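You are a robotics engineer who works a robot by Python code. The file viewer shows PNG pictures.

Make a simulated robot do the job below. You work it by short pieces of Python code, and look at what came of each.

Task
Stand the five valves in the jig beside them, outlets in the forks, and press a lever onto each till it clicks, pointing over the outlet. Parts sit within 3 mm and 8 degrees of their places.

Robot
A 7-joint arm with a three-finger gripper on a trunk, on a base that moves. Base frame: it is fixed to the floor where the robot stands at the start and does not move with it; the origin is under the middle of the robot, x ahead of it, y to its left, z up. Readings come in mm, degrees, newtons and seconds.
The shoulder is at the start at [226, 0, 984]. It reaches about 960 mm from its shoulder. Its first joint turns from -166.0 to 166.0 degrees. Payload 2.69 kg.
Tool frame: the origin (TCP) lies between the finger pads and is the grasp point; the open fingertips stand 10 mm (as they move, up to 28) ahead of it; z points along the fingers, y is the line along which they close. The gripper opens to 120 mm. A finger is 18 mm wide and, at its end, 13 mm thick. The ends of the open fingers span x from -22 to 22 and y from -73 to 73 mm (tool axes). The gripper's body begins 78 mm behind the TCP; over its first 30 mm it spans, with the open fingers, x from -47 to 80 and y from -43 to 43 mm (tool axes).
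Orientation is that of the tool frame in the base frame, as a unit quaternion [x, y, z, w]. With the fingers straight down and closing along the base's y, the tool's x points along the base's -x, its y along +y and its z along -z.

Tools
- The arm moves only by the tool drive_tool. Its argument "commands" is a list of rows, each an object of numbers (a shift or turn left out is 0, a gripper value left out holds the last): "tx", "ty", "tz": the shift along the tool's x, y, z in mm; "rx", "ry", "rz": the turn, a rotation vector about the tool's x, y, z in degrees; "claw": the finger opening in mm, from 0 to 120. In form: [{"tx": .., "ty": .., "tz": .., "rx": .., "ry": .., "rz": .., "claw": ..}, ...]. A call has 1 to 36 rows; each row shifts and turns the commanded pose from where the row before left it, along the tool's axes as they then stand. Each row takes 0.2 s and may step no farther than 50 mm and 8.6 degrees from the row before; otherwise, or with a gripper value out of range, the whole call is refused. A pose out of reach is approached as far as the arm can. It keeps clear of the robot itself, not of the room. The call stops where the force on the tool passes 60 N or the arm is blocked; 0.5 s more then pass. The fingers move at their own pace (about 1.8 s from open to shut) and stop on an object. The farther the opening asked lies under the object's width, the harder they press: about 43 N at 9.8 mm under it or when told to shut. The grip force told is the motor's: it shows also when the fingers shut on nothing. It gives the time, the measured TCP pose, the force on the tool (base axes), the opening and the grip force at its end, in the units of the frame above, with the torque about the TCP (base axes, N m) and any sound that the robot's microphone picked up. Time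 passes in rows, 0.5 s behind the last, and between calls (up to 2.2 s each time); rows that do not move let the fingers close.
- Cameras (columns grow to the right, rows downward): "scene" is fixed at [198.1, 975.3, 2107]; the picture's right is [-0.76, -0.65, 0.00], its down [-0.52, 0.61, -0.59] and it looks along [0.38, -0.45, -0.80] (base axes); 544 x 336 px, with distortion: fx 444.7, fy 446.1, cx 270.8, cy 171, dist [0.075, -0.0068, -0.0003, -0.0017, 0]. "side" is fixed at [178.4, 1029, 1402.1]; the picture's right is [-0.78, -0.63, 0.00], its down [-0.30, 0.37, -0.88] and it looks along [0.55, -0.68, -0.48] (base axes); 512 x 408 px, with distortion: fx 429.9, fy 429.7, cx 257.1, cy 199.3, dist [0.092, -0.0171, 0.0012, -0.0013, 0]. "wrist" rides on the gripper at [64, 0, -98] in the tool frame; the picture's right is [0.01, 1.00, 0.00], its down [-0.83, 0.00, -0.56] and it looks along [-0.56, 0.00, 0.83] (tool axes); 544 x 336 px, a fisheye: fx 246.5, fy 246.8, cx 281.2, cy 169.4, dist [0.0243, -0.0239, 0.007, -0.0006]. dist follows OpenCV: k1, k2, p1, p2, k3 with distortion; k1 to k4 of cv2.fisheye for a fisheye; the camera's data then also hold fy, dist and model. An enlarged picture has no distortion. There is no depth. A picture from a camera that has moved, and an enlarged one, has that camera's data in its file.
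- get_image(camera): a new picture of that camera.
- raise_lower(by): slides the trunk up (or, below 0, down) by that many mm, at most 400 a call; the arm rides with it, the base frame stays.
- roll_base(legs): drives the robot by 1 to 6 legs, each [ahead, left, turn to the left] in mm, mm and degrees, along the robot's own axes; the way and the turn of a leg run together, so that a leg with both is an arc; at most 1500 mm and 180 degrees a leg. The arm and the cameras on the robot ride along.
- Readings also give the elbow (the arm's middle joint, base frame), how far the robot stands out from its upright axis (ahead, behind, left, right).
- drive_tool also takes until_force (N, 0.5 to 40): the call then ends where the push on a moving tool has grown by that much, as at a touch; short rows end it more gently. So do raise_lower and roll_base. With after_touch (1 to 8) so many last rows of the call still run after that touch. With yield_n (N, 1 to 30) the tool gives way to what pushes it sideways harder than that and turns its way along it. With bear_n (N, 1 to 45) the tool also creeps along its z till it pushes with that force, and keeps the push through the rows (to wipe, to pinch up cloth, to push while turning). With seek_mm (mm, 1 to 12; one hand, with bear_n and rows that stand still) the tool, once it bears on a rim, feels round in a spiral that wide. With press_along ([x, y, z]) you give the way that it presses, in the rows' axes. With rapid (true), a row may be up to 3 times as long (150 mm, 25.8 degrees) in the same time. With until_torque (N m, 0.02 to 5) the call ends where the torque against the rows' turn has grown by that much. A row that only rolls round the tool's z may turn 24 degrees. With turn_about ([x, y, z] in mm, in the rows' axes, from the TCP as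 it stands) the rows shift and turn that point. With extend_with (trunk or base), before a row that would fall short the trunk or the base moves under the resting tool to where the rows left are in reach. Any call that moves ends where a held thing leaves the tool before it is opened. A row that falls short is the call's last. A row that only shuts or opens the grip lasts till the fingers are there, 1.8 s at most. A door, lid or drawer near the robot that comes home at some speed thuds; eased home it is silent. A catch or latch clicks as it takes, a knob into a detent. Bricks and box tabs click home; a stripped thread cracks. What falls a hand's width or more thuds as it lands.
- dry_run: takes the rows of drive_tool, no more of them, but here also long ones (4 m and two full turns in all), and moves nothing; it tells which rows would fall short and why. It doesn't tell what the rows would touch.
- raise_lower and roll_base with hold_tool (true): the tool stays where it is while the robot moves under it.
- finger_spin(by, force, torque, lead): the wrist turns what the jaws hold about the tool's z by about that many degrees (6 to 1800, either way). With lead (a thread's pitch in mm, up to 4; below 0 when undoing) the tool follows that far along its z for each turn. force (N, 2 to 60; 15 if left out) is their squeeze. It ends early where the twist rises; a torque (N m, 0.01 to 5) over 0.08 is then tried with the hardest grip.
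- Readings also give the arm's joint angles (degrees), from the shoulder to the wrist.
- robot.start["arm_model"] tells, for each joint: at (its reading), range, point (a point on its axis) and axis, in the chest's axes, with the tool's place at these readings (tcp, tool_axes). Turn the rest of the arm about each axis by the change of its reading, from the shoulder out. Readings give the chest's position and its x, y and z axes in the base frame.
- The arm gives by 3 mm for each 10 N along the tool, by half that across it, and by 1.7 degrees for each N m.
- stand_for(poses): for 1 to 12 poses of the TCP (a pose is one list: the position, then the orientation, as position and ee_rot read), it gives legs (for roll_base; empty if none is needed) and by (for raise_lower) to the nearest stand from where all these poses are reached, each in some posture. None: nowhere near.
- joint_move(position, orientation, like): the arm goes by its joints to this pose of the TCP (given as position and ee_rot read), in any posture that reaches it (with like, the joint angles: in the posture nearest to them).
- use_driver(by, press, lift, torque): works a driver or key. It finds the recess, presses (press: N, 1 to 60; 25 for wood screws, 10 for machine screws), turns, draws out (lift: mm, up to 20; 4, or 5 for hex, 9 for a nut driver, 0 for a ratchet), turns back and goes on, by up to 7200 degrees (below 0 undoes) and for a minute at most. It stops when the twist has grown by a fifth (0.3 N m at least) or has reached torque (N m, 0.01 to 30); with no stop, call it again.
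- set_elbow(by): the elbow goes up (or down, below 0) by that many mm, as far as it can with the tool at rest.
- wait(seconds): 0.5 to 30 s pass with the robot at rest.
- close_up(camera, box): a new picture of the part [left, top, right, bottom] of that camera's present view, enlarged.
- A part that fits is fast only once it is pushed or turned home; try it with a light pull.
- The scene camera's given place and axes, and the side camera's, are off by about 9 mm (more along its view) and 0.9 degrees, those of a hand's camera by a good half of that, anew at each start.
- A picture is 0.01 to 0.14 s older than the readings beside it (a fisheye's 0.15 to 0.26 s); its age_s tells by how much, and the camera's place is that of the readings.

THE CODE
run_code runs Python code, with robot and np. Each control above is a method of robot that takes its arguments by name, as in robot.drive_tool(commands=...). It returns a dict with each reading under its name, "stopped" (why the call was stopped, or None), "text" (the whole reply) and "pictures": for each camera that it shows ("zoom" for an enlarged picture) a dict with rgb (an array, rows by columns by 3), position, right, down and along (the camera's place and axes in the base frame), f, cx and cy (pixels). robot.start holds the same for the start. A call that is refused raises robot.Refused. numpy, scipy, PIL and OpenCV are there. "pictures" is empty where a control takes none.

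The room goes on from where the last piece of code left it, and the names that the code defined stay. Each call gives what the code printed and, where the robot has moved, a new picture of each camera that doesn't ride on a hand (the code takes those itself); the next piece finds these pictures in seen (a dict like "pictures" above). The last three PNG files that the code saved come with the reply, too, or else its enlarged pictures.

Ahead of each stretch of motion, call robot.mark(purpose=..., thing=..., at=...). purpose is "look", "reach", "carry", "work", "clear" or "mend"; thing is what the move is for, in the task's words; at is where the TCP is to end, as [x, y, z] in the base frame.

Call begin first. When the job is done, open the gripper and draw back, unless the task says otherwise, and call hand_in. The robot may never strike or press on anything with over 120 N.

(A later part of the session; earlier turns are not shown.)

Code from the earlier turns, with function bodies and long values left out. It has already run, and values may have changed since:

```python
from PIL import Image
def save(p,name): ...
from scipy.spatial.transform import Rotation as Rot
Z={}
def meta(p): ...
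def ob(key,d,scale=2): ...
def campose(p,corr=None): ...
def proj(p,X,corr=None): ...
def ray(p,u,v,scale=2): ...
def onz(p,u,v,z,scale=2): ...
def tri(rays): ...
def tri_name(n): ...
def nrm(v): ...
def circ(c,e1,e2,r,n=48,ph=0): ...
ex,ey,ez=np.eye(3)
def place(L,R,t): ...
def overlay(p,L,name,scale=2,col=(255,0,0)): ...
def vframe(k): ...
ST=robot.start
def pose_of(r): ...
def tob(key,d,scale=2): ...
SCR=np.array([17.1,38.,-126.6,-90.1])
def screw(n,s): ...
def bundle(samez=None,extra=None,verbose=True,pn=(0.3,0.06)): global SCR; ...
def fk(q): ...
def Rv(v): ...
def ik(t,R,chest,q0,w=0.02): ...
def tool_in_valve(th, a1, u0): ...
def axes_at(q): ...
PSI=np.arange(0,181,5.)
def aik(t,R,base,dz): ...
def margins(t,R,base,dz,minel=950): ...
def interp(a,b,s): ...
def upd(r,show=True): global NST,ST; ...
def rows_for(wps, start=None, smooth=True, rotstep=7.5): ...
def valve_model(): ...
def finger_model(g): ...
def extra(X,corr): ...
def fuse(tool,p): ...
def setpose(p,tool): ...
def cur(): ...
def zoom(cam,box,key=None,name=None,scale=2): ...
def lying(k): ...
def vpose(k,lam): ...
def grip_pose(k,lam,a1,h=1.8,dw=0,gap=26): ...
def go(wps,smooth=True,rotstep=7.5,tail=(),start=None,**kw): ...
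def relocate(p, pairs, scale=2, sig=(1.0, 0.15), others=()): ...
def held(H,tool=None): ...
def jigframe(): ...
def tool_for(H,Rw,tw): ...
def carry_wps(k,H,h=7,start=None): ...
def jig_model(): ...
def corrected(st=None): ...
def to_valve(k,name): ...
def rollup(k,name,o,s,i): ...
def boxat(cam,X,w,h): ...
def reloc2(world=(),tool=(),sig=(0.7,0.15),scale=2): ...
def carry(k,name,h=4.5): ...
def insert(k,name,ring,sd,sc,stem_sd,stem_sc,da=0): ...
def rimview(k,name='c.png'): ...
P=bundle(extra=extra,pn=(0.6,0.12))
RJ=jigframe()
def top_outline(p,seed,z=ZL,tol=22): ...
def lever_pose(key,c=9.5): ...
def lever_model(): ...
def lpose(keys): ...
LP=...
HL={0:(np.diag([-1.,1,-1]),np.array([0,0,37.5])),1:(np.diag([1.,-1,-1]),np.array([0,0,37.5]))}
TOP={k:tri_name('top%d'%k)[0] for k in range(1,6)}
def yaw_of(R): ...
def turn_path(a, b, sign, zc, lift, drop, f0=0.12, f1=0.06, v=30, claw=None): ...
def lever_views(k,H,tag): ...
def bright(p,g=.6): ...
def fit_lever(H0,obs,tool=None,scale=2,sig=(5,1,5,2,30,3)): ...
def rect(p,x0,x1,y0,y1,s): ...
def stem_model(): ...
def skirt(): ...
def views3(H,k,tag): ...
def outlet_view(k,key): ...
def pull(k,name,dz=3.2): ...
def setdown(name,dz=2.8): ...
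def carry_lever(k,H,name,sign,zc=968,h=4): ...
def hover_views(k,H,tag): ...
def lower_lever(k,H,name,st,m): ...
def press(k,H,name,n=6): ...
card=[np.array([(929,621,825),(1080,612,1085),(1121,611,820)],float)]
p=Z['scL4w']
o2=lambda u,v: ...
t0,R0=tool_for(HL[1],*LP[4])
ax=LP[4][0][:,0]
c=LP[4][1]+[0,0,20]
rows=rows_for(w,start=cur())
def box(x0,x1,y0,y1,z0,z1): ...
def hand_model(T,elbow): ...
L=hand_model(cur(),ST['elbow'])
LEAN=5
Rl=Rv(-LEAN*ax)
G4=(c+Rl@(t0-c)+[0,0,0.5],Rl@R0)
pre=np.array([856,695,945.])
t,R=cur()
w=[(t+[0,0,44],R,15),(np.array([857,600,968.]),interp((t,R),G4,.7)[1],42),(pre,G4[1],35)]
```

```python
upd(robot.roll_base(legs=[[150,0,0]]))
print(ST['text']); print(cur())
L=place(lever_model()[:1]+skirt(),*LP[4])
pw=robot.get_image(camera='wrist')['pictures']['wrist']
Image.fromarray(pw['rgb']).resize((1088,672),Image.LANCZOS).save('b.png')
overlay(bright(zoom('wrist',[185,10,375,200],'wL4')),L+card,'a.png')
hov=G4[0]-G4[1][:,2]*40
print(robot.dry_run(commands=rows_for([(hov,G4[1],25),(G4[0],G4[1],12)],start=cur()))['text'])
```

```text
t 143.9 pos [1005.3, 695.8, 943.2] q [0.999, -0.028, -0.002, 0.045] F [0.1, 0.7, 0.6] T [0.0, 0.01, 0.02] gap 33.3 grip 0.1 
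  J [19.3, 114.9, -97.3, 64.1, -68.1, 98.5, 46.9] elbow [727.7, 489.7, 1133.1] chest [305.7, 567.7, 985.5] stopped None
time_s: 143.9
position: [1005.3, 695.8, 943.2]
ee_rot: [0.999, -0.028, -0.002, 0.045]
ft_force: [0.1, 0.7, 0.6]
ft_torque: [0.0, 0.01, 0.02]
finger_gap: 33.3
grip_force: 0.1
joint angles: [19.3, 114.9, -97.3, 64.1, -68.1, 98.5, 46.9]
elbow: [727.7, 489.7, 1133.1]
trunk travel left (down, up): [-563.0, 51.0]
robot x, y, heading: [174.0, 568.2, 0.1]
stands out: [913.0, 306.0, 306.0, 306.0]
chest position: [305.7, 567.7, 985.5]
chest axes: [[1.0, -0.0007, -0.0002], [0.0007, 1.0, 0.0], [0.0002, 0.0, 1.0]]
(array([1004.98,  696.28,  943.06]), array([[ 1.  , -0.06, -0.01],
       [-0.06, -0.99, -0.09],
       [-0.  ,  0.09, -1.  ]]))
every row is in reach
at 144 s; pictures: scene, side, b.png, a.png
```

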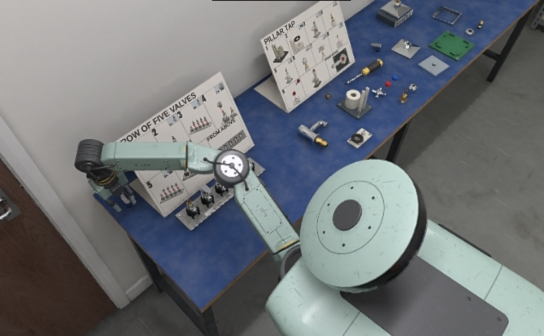

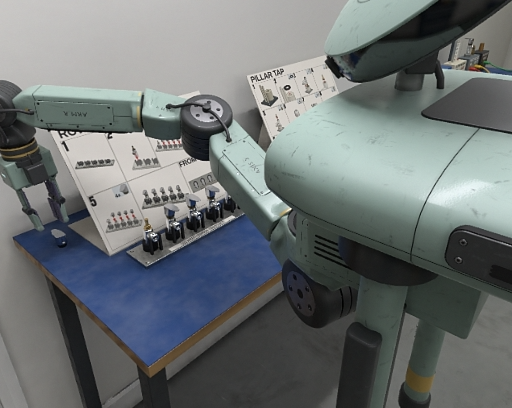

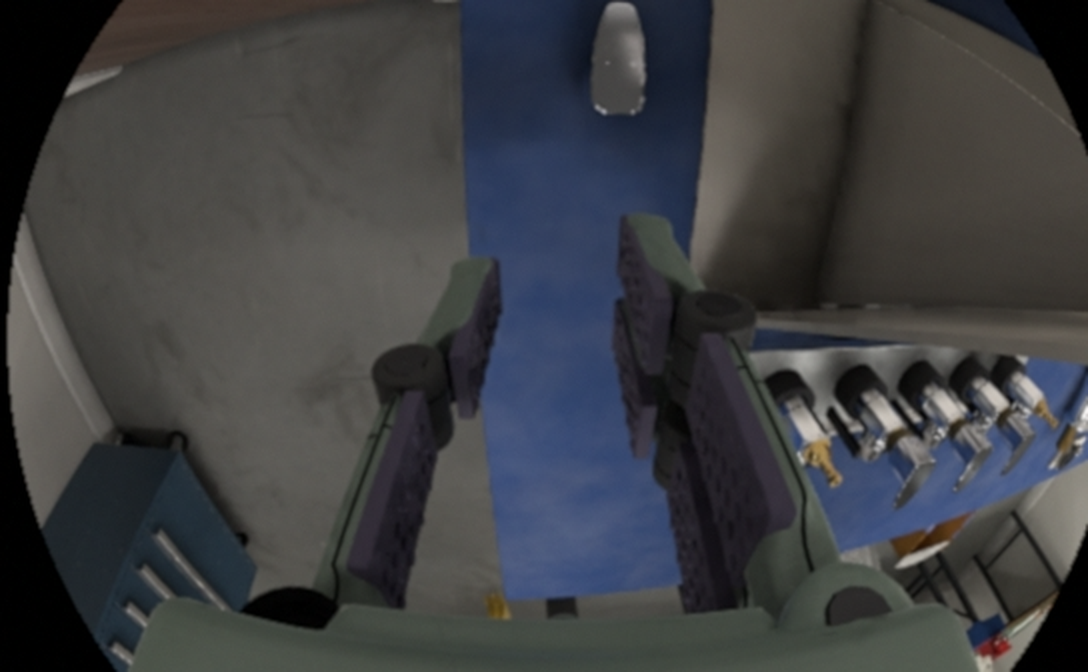

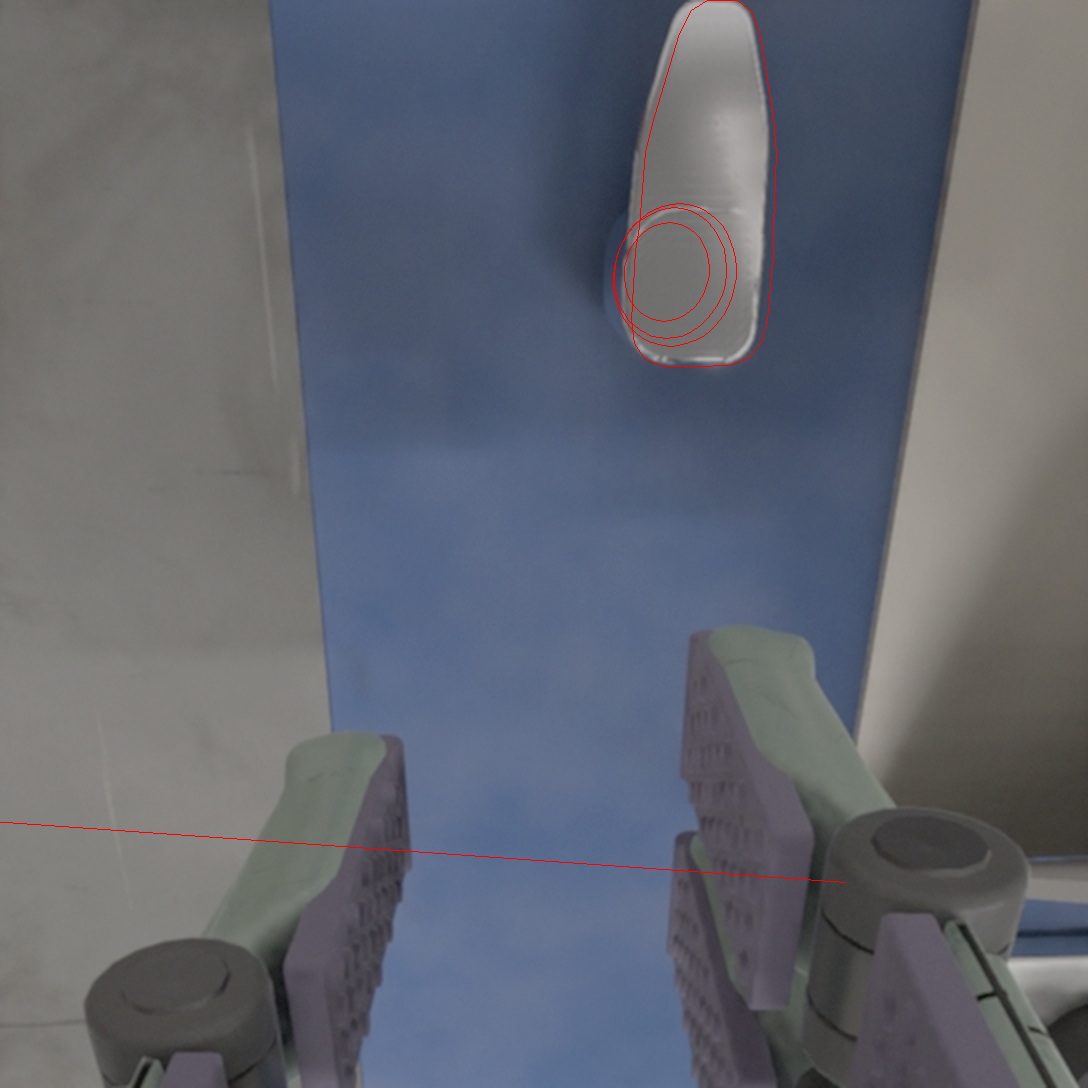

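```python
G4=(G4[0]+[0.2,1.0,0],G4[1]); LP[4]=(LP[4][0],LP[4][1]+[0.2,1.0,0])
hov=G4[0]-G4[1][:,2]*38
go([(hov,G4[1],24),(G4[0],G4[1],11)],tail=[dict()])
L=place(lever_model()[:1]+skirt(),*LP[4]); Lh=place(lever_model()[:1],*held(HL[1]))
overlay(bright(zoom('wrist',[185,10,375,200],'wL4b')),L,'a.png')
overlay(bright(zoom('side',boxat('side',LP[4][1]+[0,0,20],36,29),'sdL4b')),L+place(finger_model(33.3),cur()[1],cur()[0]),'b.png')
zoom('side',[0,100,150,260],'sdL4c','c.png')
```

```text
t 146.1 pos [1053.6, 664.4, 858.2] q [0.999, -0.028, -0.002, 0.045] F [0.0, 0.6, -0.5] T [0.01, -0.01, 0.0] gap 33.3 grip 0.0 
  J [17.6, 106.8, -102.1, 56.7, -73.4, 92.9, 40.3] elbow [745.4, 496.4, 1082.2] chest [306.1, 567.6, 985.5] stopped None
  > joints allow a turn about the tool's z of: [130.0, -210.0]
  rows 10 err [ 1.1  -0.04  0.36] [-0.16  0.1  -0.04]
Traceback (most recent call last):
  File "code92", line 6, in <module>
    overlay(bright(zoom('side',boxat('side',LP[4][1]+[0,0,20],36,29),'sdL4b')),L+place(finger_model(33.3),cur()[1],cur()[0]),'b.png')
                                                                                       ~~~~~~~~~~~~^^^^^^
  File "code24", line 25, in finger_model
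    def finger_model(g): return box([4,g/2,TIP-33],[22,g/2+13,TIP])+box([-22,g/2,TIP-33],[-4,g/2+13,TIP])+box([-9,-g/2-13,TIP-33],[9,-g/2,TIP])
                                ~~~^^^^^^^^^^^^^^^^^^^^^^^^^^^^^^^^
TypeError: box() missing 4 required positional arguments: 'y0', 'y1', 'z0', and 'z1'
at 146 s; pictures: scene, side, a.png
```

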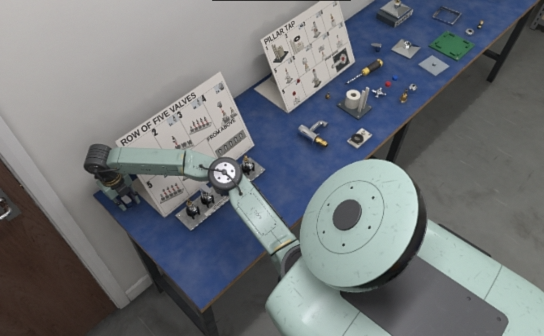

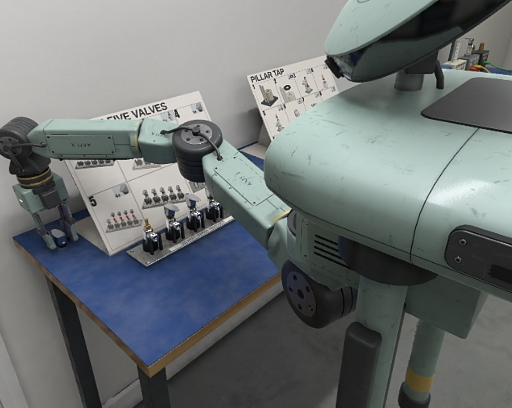

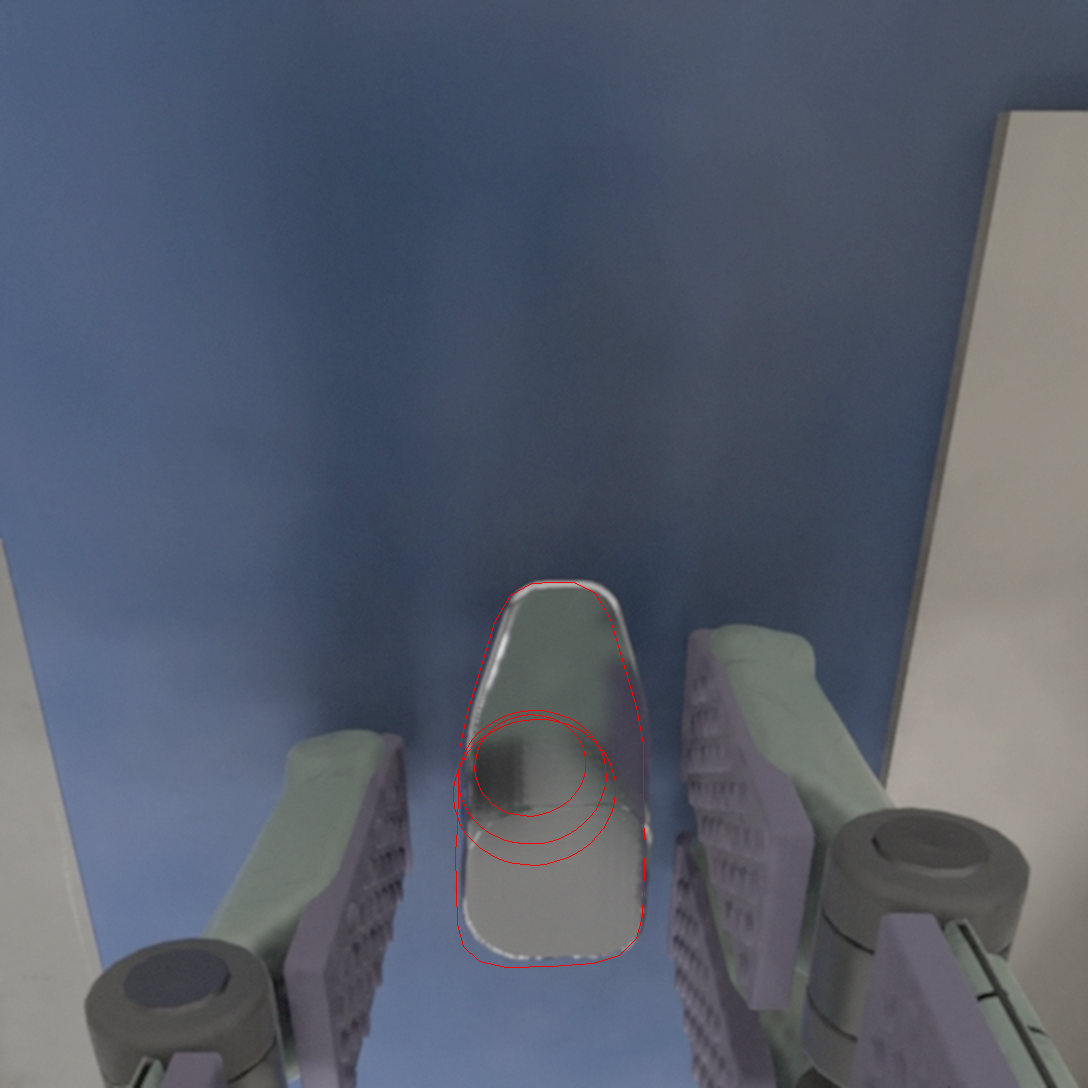

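```python
box6=box
def box(*a):
    if len(a)==2: return box6(a[0][0],a[1][0],a[0][1],a[1][1],a[0][2],a[1][2])
    return box6(*a)
upd(robot.drive_tool(commands=[dict(tx=-0.3,ty=0.5),dict(claw=8)]))
H=HL[1]
L=place(lever_model()[:1]+skirt(),*held(H)); print(held(H))
overlay(bright(zoom('wrist',[185,10,375,200],'wL4g')),L,'a.png')
overlay(bright(zoom('side',boxat('side',LP[4][1]+[0,0,20],36,29),'sdL4g')),L+place(finger_model(21.1),cur()[1],cur()[0]),'b.png')
```

```text
t 147.1 pos [1053.6, 664.5, 858.3] q [0.999, -0.028, -0.002, 0.045] F [-0.6, 0.4, 0.1] T [0.02, 0.01, 0.01] gap 21.2 grip 40.9 
  J [17.6, 106.8, -102.0, 56.7, -73.4, 92.9, 40.3] elbow [745.4, 496.4, 1082.2] chest [306.1, 567.7, 985.5] stopped None
  > joints allow a turn about the tool's z of: [130.0, -210.0]
(array([[ 1.  ,  0.06,  0.01],
       [-0.06,  0.99,  0.09],
       [-0.  , -0.09,  1.  ]]), array([1053.48,  661.64,  820.75]))
at 147 s; pictures: scene, side, a.png, b.png
```

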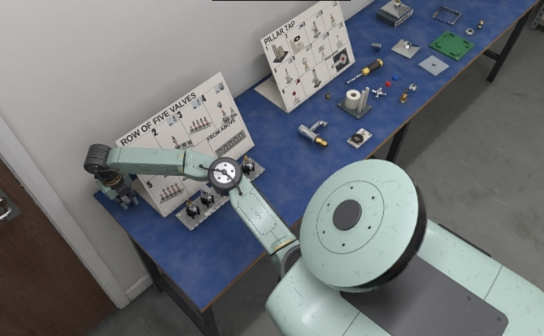

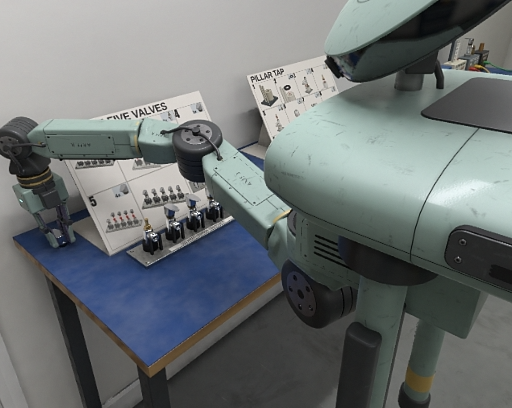

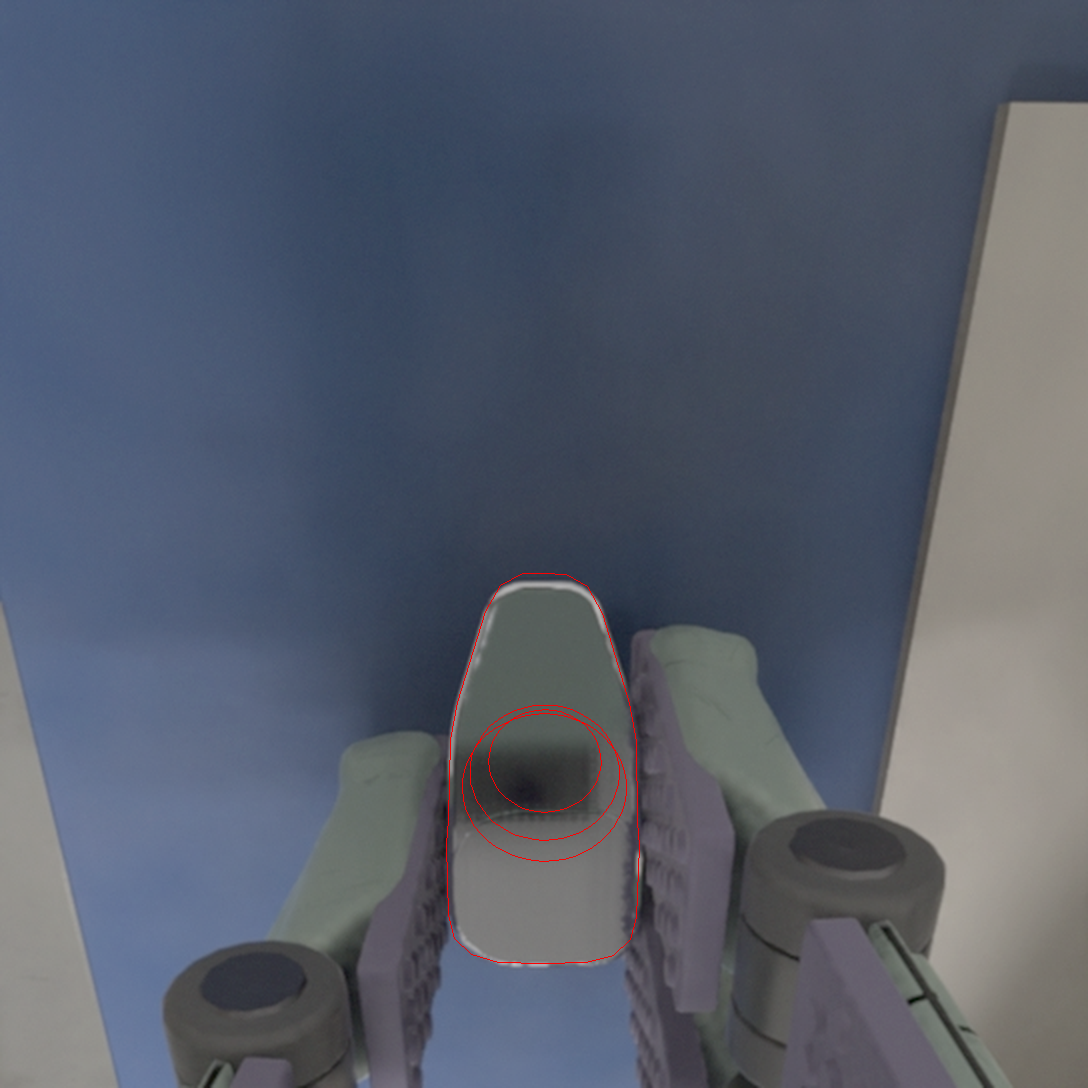

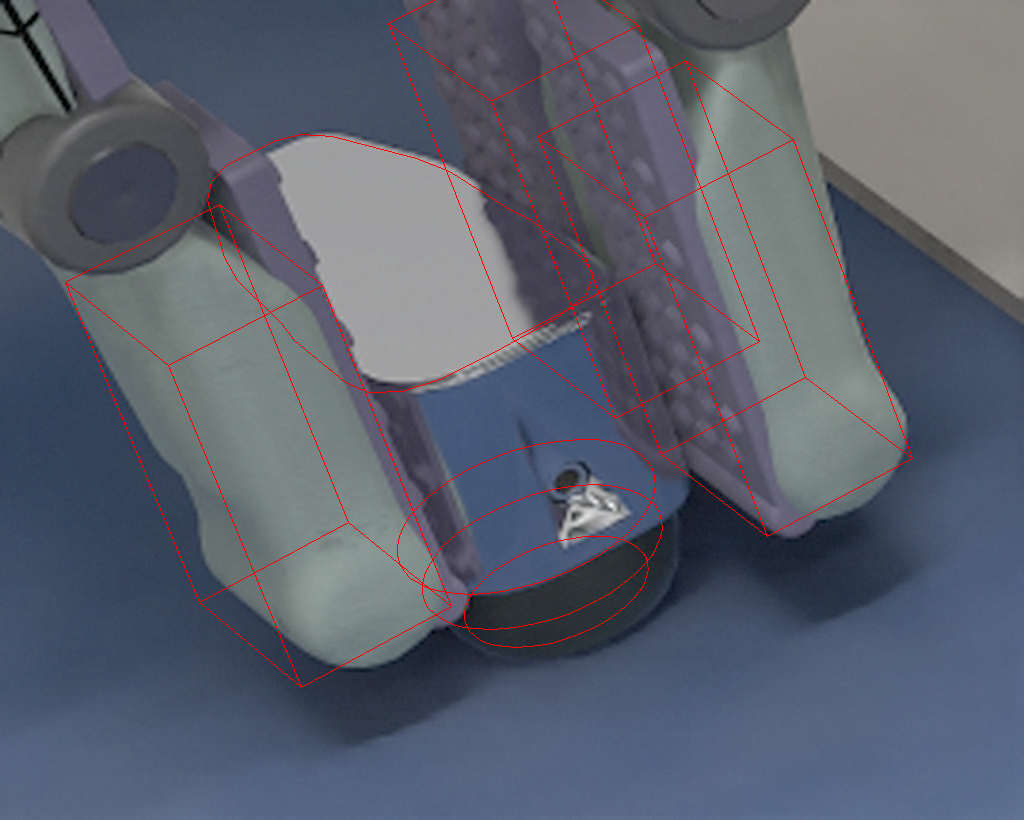

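```python
H,_=fit_lever(HL[1],[('wL4g',(33.6,0,30.7),(544,580.5)),('wL4g',(-10.4,0,30.7),(542,966.5)),('wL4g',(10.4,0,30.7),(544,812))],sig=(3,1,.5,.3,.5,1))
k=1; a=cur(); b=tool_for(H,RJ,TOP[k]+[0,0,4])
dy=(yaw_of(b[1])-yaw_of(a[1]))%360; Rb0=Rv([0,0,-dy])@b[1]
Rs=lambda s:Rv([0,0,dy*s])@interp(a,(b[0],Rb0),s)[1]
w=[(a[0]-a[1][:,2]*18,Rs(0.0),18),(np.array([1038,686,912.]),Rs(0.135),25),(np.array([965,682,958.]),Rs(0.41),30),(np.array([895,615,968.]),Rs(0.69),30),(b[0]+[0,0,14],Rs(0.97),30),(b[0],Rs(1),9)]
rows=rows_for(w+[(b[0]-[0,0,32],b[1],40)],start=a,rotstep=8.4); d=robot.dry_run(commands=rows)['text']; print(dy,len(rows),d)
if 'every row' in d:
    robot.mark(purpose='carry',thing='fourth lever',at=list(b[0])); go(w,rotstep=8.4,tail=[dict()]); hover_views(k,H,'lh%d'%k)
    print(held(H)[1]-TOP[k])
```

```text
[-0.75  0.   -0.02  0.    0.06  0.01  0.    0.    0.  ] [ 0.1  0.5  0.1  0.8 -0.2 -1.3]
178.79279302392217 26 every row is in reach
t 152.6 pos [870.5, 551.3, 950.2] q [0.04, 0.999, 0.002, -0.001] F [0.1, 0.5, -0.9] T [-0.01, 0.02, 0.0] gap 21.2 grip 42.9 
  J [56.5, 106.8, -73.2, 102.6, -69.4, 101.8, -124.7] elbow [624.7, 300.1, 1099.1] chest [307.3, 567.0, 984.7] stopped None
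  > joints allow a turn about the tool's z of: [300.0, -50.0]
  rows 26 err [-0.91 -1.45 -1.17] [ 0.21  0.16 -0.21]
[-1.02 -1.32  2.82]
at 153 s; pictures: scene, side, a.png, b.png, c.png
```

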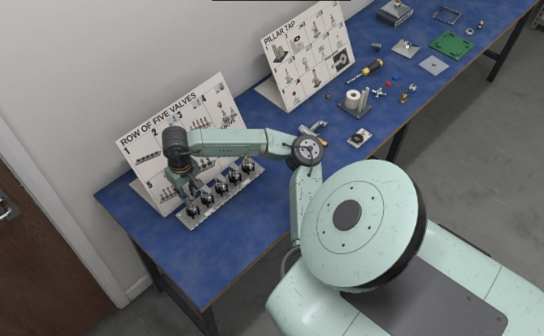

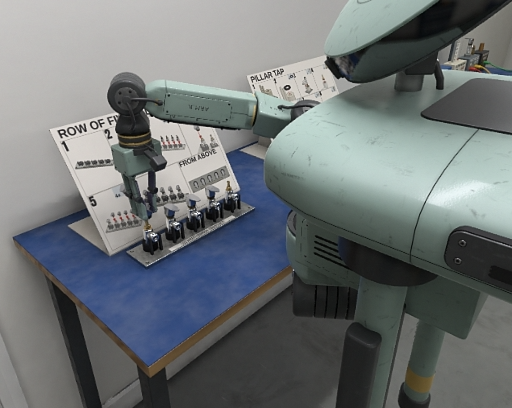

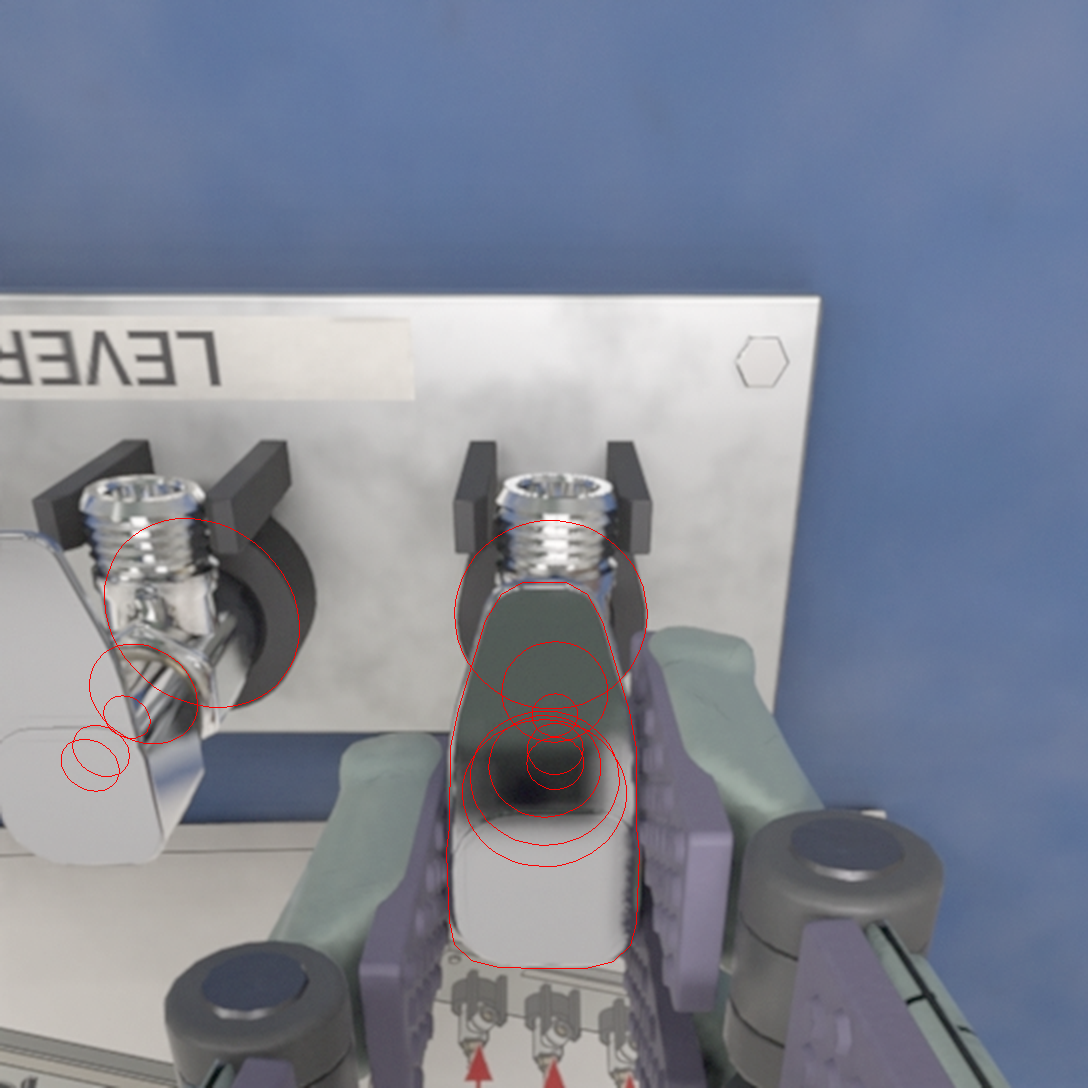

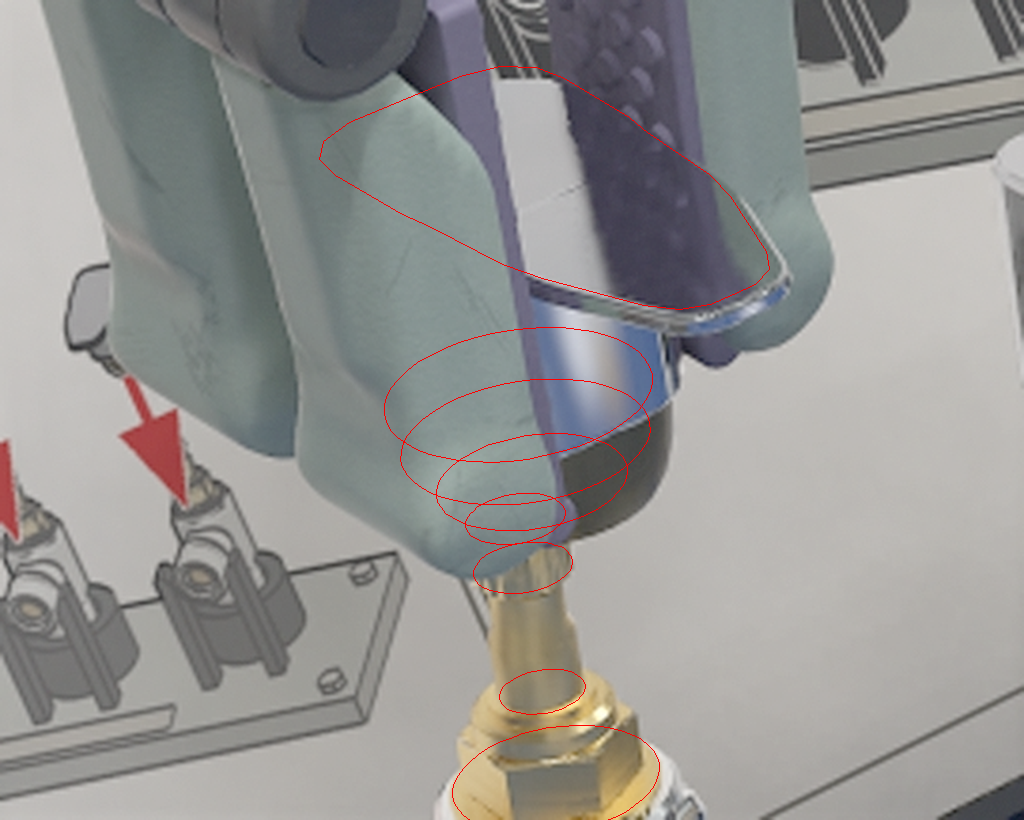

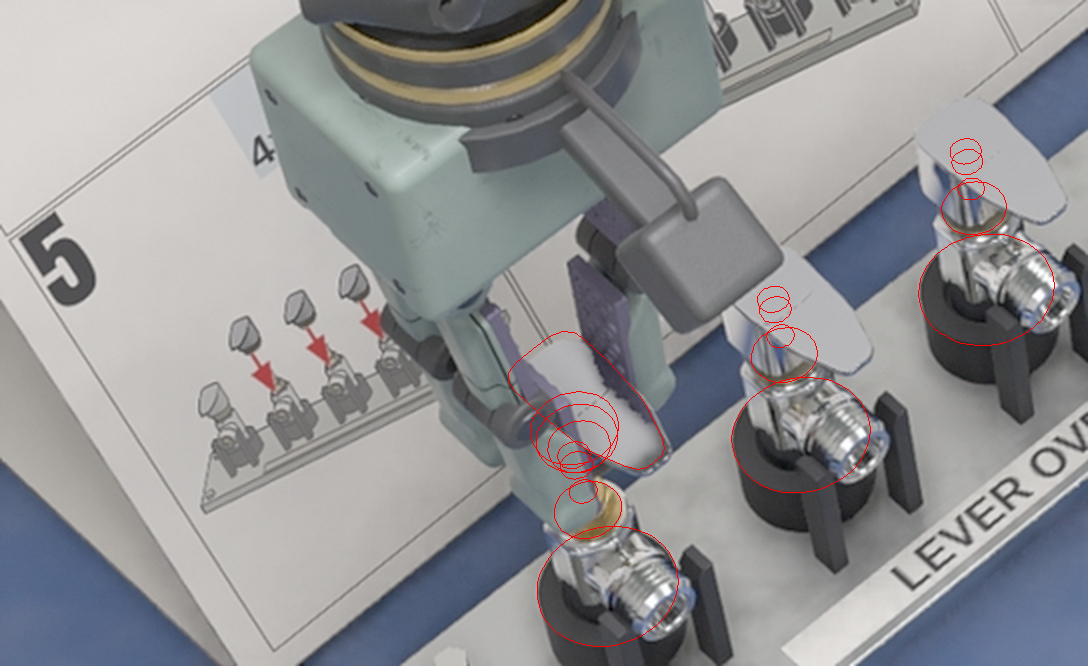

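```python
q=Z['wlh1']
for kk,v in P.items():
    uv=(proj(q,v)+.5)*2-.5
    if (uv>0).all() and (uv<1088).all(): print(kk,v,uv)
t,R=cur()
for n in 'ABCD': print(n,screw(n,SCR),(proj(Z['sclh1'],t+R@screw(n,SCR))+.5)*2-.5)
zoom('side',boxat('side',t+[0,0,105],50,40),'sdb1','a.png')
for n in 'ABCD': print(n,(proj(Z['sdb1'],t+R@screw(n,SCR))+.5)*2-.5)
Image.fromarray(bright(Z['sdlh1'])['rgb']).crop((200,150,400,380)).resize((1000,1150),Image.LANCZOS).save('b.png')
Image.fromarray(bright(Z['wlh1'])['rgb']).crop((210,130,420,310)).resize((1260,1080),Image.LANCZOS).save('c.png')
```

```text
bBL [895.55 586.35 832.34] [732.   689.23]
bFL [835.66 591.04 832.4 ] [764.74 354.66]
cBL [905.81 595.19 828.77] [772.05 726.65]
cFL [826.86 601.   828.74] [822.49 288.92]
kBL [928.94 621.11 824.99] [884.55 809.24]
r1 [873.41 551.84 848.09] [550.92 619.13]
r2 [868.62 489.99 847.77] [202.67 617.19]
A [ -17.03   41.88 -127.96] [268.37  94.91]
B [  17.03   41.88 -127.96] [368.72 187.94]
C [-17.03  41.88 -91.98] [298.18 193.18]
D [ 17.03  41.88 -91.98] [396.57 285.17]
A [ -2.24 261.54]
B [186.5  356.08]
C [ 59.17 600.77]
D [245.53 701.59]
at 153 s; pictures: a.png, b.png, c.png
```

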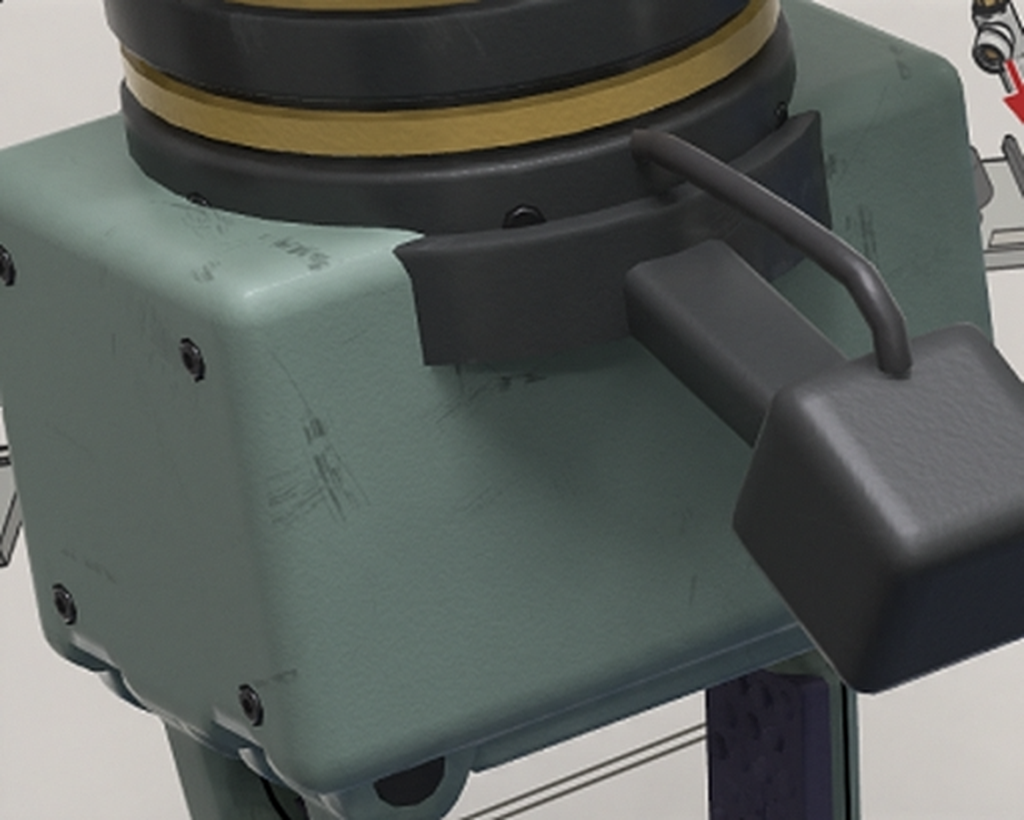

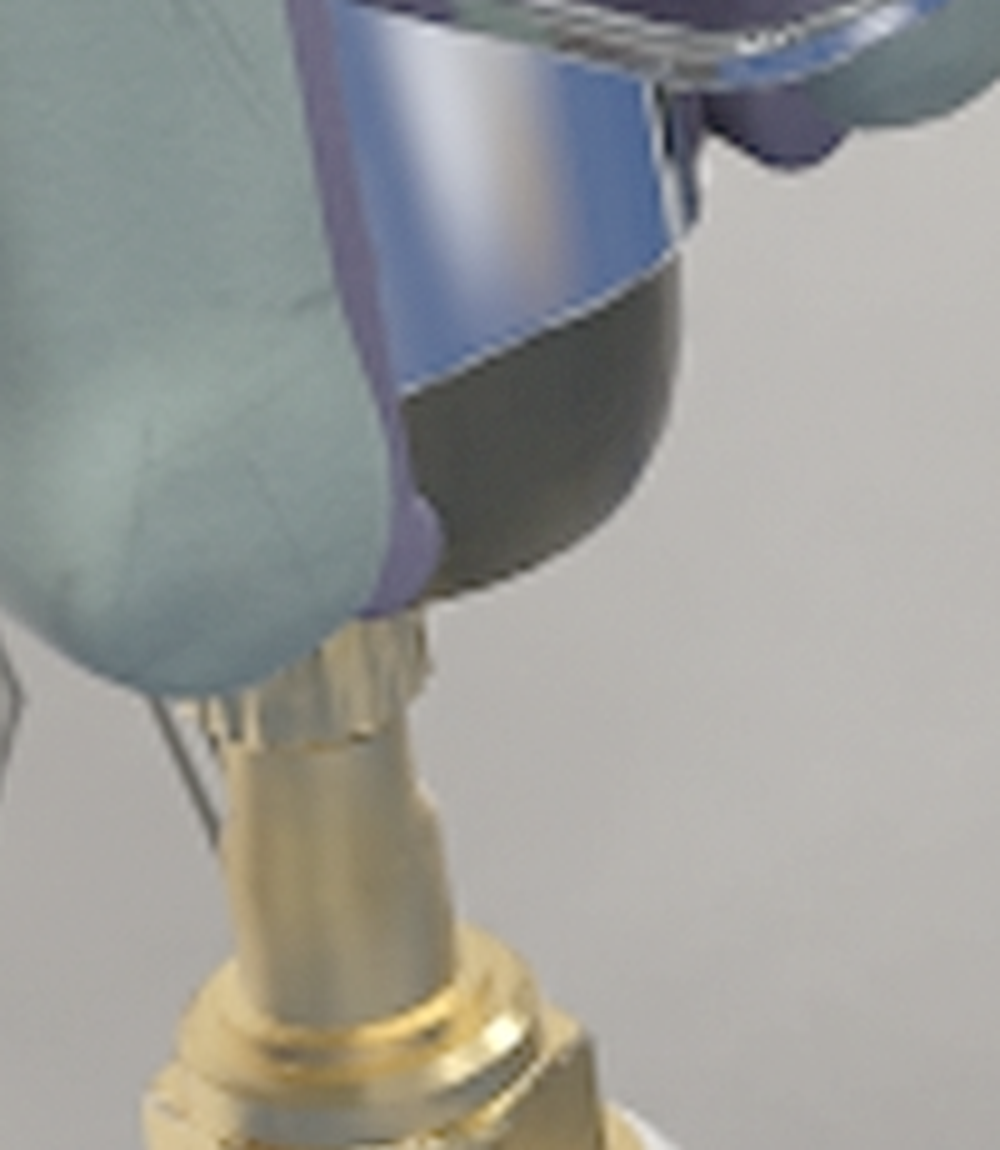

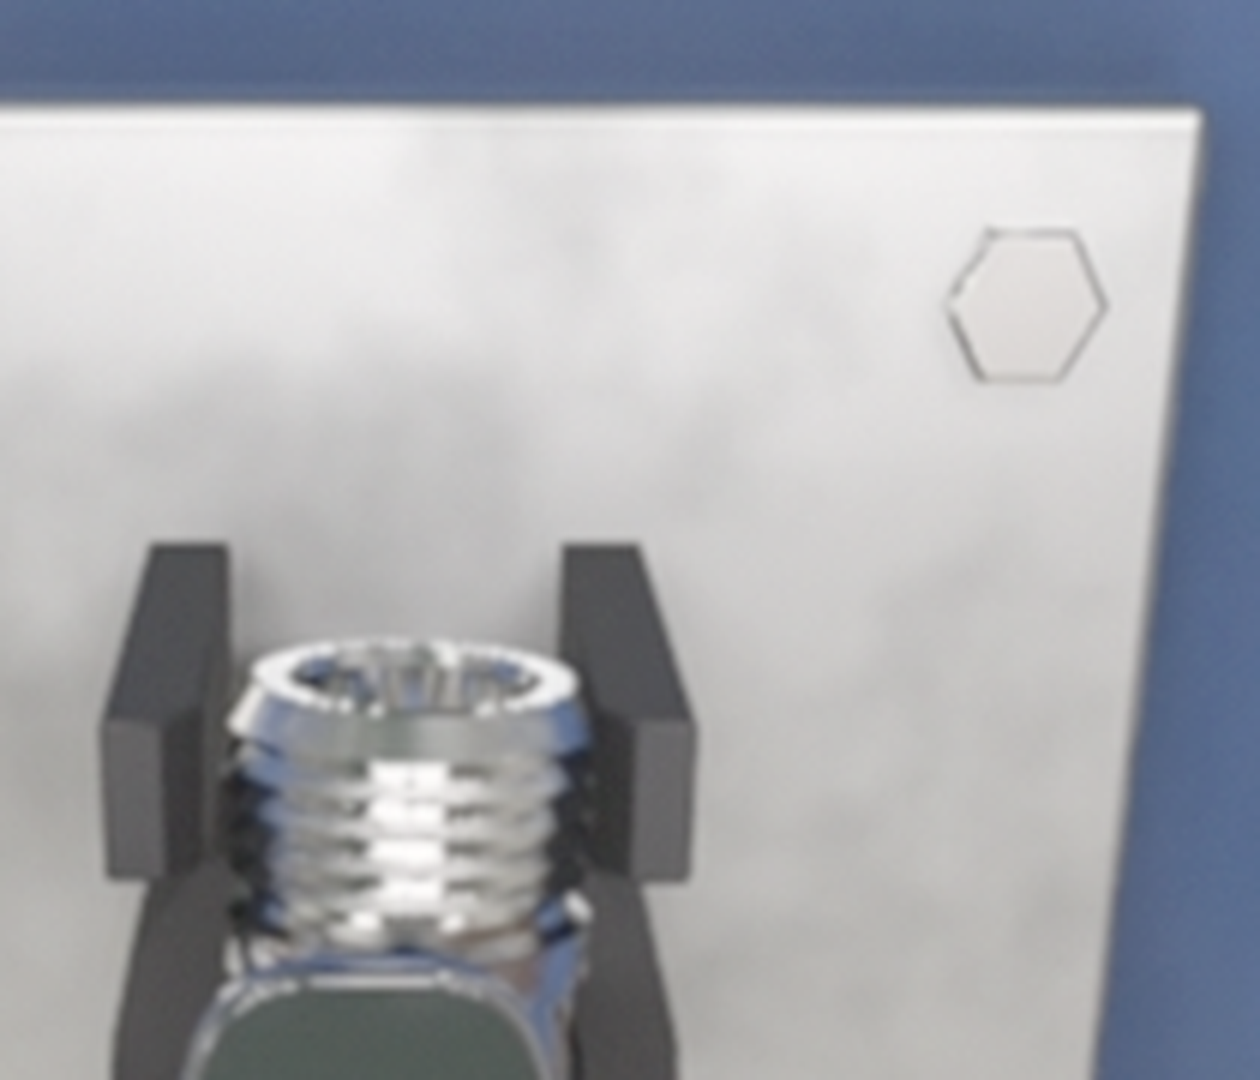

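```python
st=reloc2(world=[('wlh1',P['bFL'],(762.7,361.7)),('wlh1',P['cFL'],(820.7,295.7)),('wlh1',P['kBL'],(886,812))],
 tool=[('sdb1',screw(n,SCR),uv) for n,uv in zip('ABCD',[(3,264),(192,359),(64.5,604),(251,704)])]+[('sclh1',screw(n,SCR),uv) for n,uv in zip('ABCD',[(271,97),(371,188),(300,194),(399,285)])])
Rw,tw=held(H,st); m=Rw@[0,0,9]+tw-TOP[1]; print('m',m,'rot',np.degrees(Rot.from_matrix(Rw@RJ.T).as_rotvec()))
L=place(lever_model()[:1]+skirt(),Rw,tw)+place(stem_model(),RJ,TOP[1])+place(finger_model(21.1),st[1],st[0])
overlay(bright(Z['sdlh1']),L,'a.png')
overlay(bright(zoom('scene',boxat('scene',TOP[1]+[0,0,10],36,22),'sclh1b')),L,'b.png')
print([k for k in Z if 'lh' in k])
Image.fromarray(np.hstack([bright(Z[k])['rgb'] for k in ('sdlh3','sdlh4')])).resize((2048,820),Image.LANCZOS).save('c.png')
```

```text
shift [-0.75 -0.04 -0.22  0.07  0.09 -0.06] res [ 0.6 -0.6  0.4 -0.4 -0.9  0.6  0.1  0.  -0.1 -0.3 -0.  -0.2 -0.2  0.  -0.  -0.4  0.1  0.5  0.3  0.2 -0.   0.6]
m [-1.78 -1.36 11.6 ] rot [ 0.28  0.25 -0.27]
['wlh2', 'sdlh2', 'sclh2', 'wlh3', 'sdlh3', 'sclh3', 'wlh4', 'sdlh4', 'sclh4', 'wlh1', 'sdlh1', 'sclh1', 'sclh1b']
at 153 s; pictures: a.png, b.png
```

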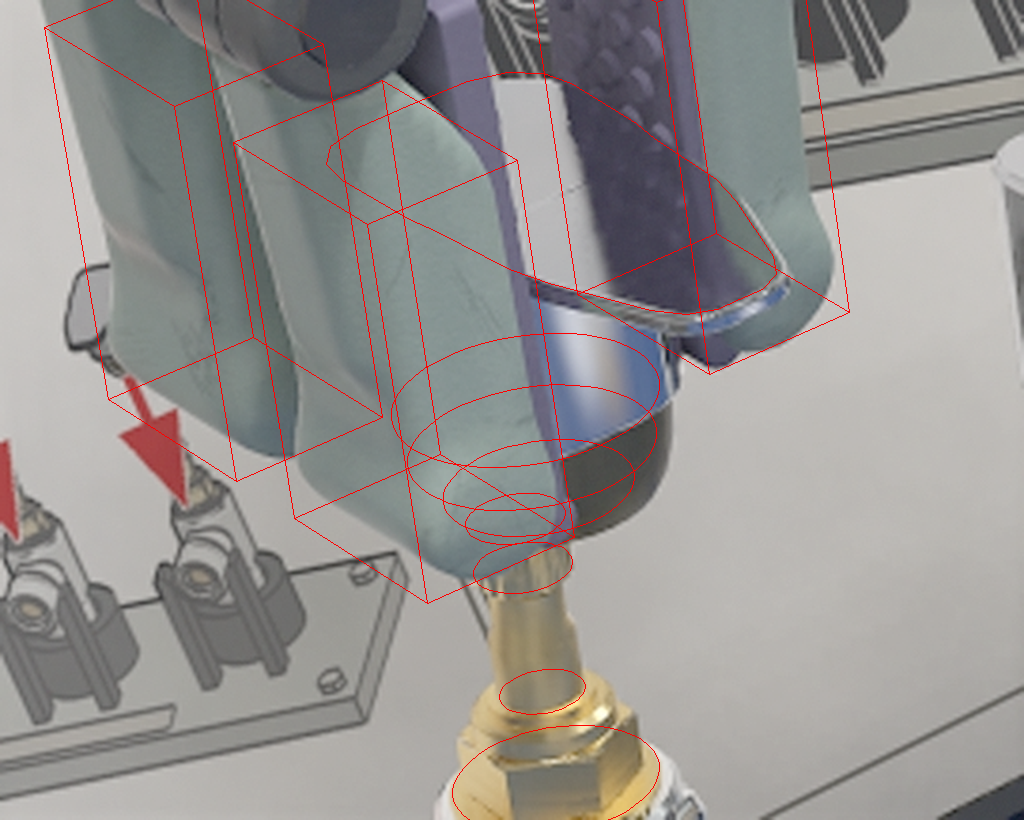

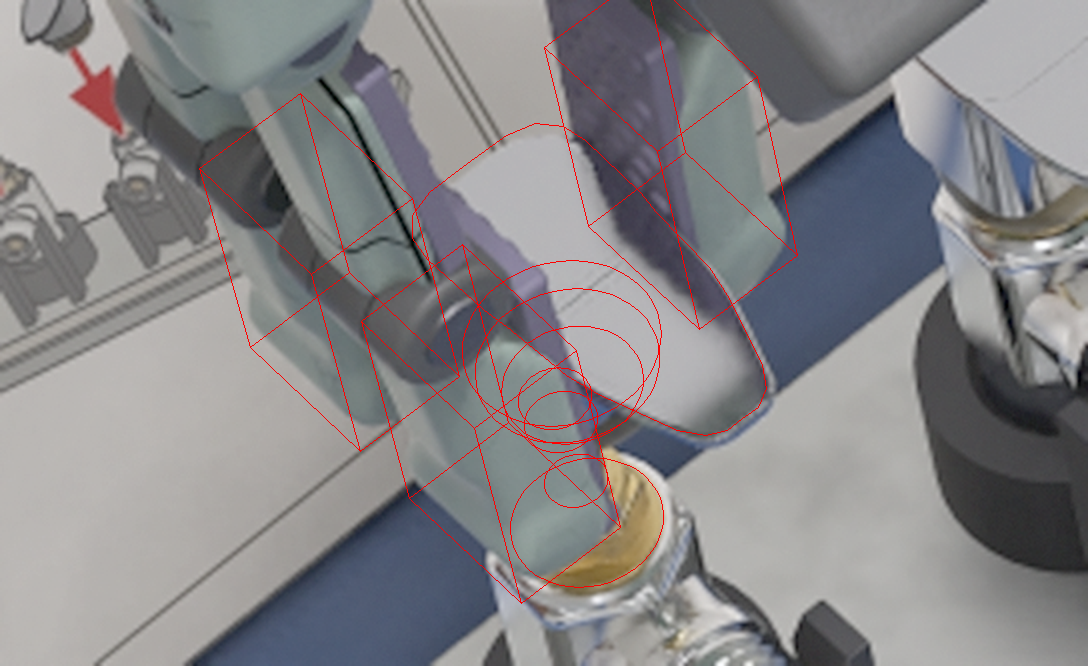

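```python
r=lower_lever(1,H,'fourth lever',st,np.array([-1.9,-1.45,m[2]]))
hover_views(1,H,'ll1')
```

```text
t 155.6 pos [873.4, 553.7, 927.5] q [0.04, 0.999, 0.002, -0.001] F [-0.2, -0.2, -0.1] T [-0.03, 0.01, -0.02] gap 21.2 grip 42.4 
  J [56.3, 105.2, -75.1, 103.9, -71.2, 100.1, -124.1] elbow [624.6, 298.8, 1087.3] chest [307.3, 567.0, 984.7] stopped None
  > joints allow a turn about the tool's z of: [300.0, -50.0]
  rows 13 err [0.61 1.36 0.42] [-0.12 -0.16  0.07]
depth [  0.8    1.42 -18.58]
at 156 s; pictures: scene, side, a.png, b.png, c.png
```

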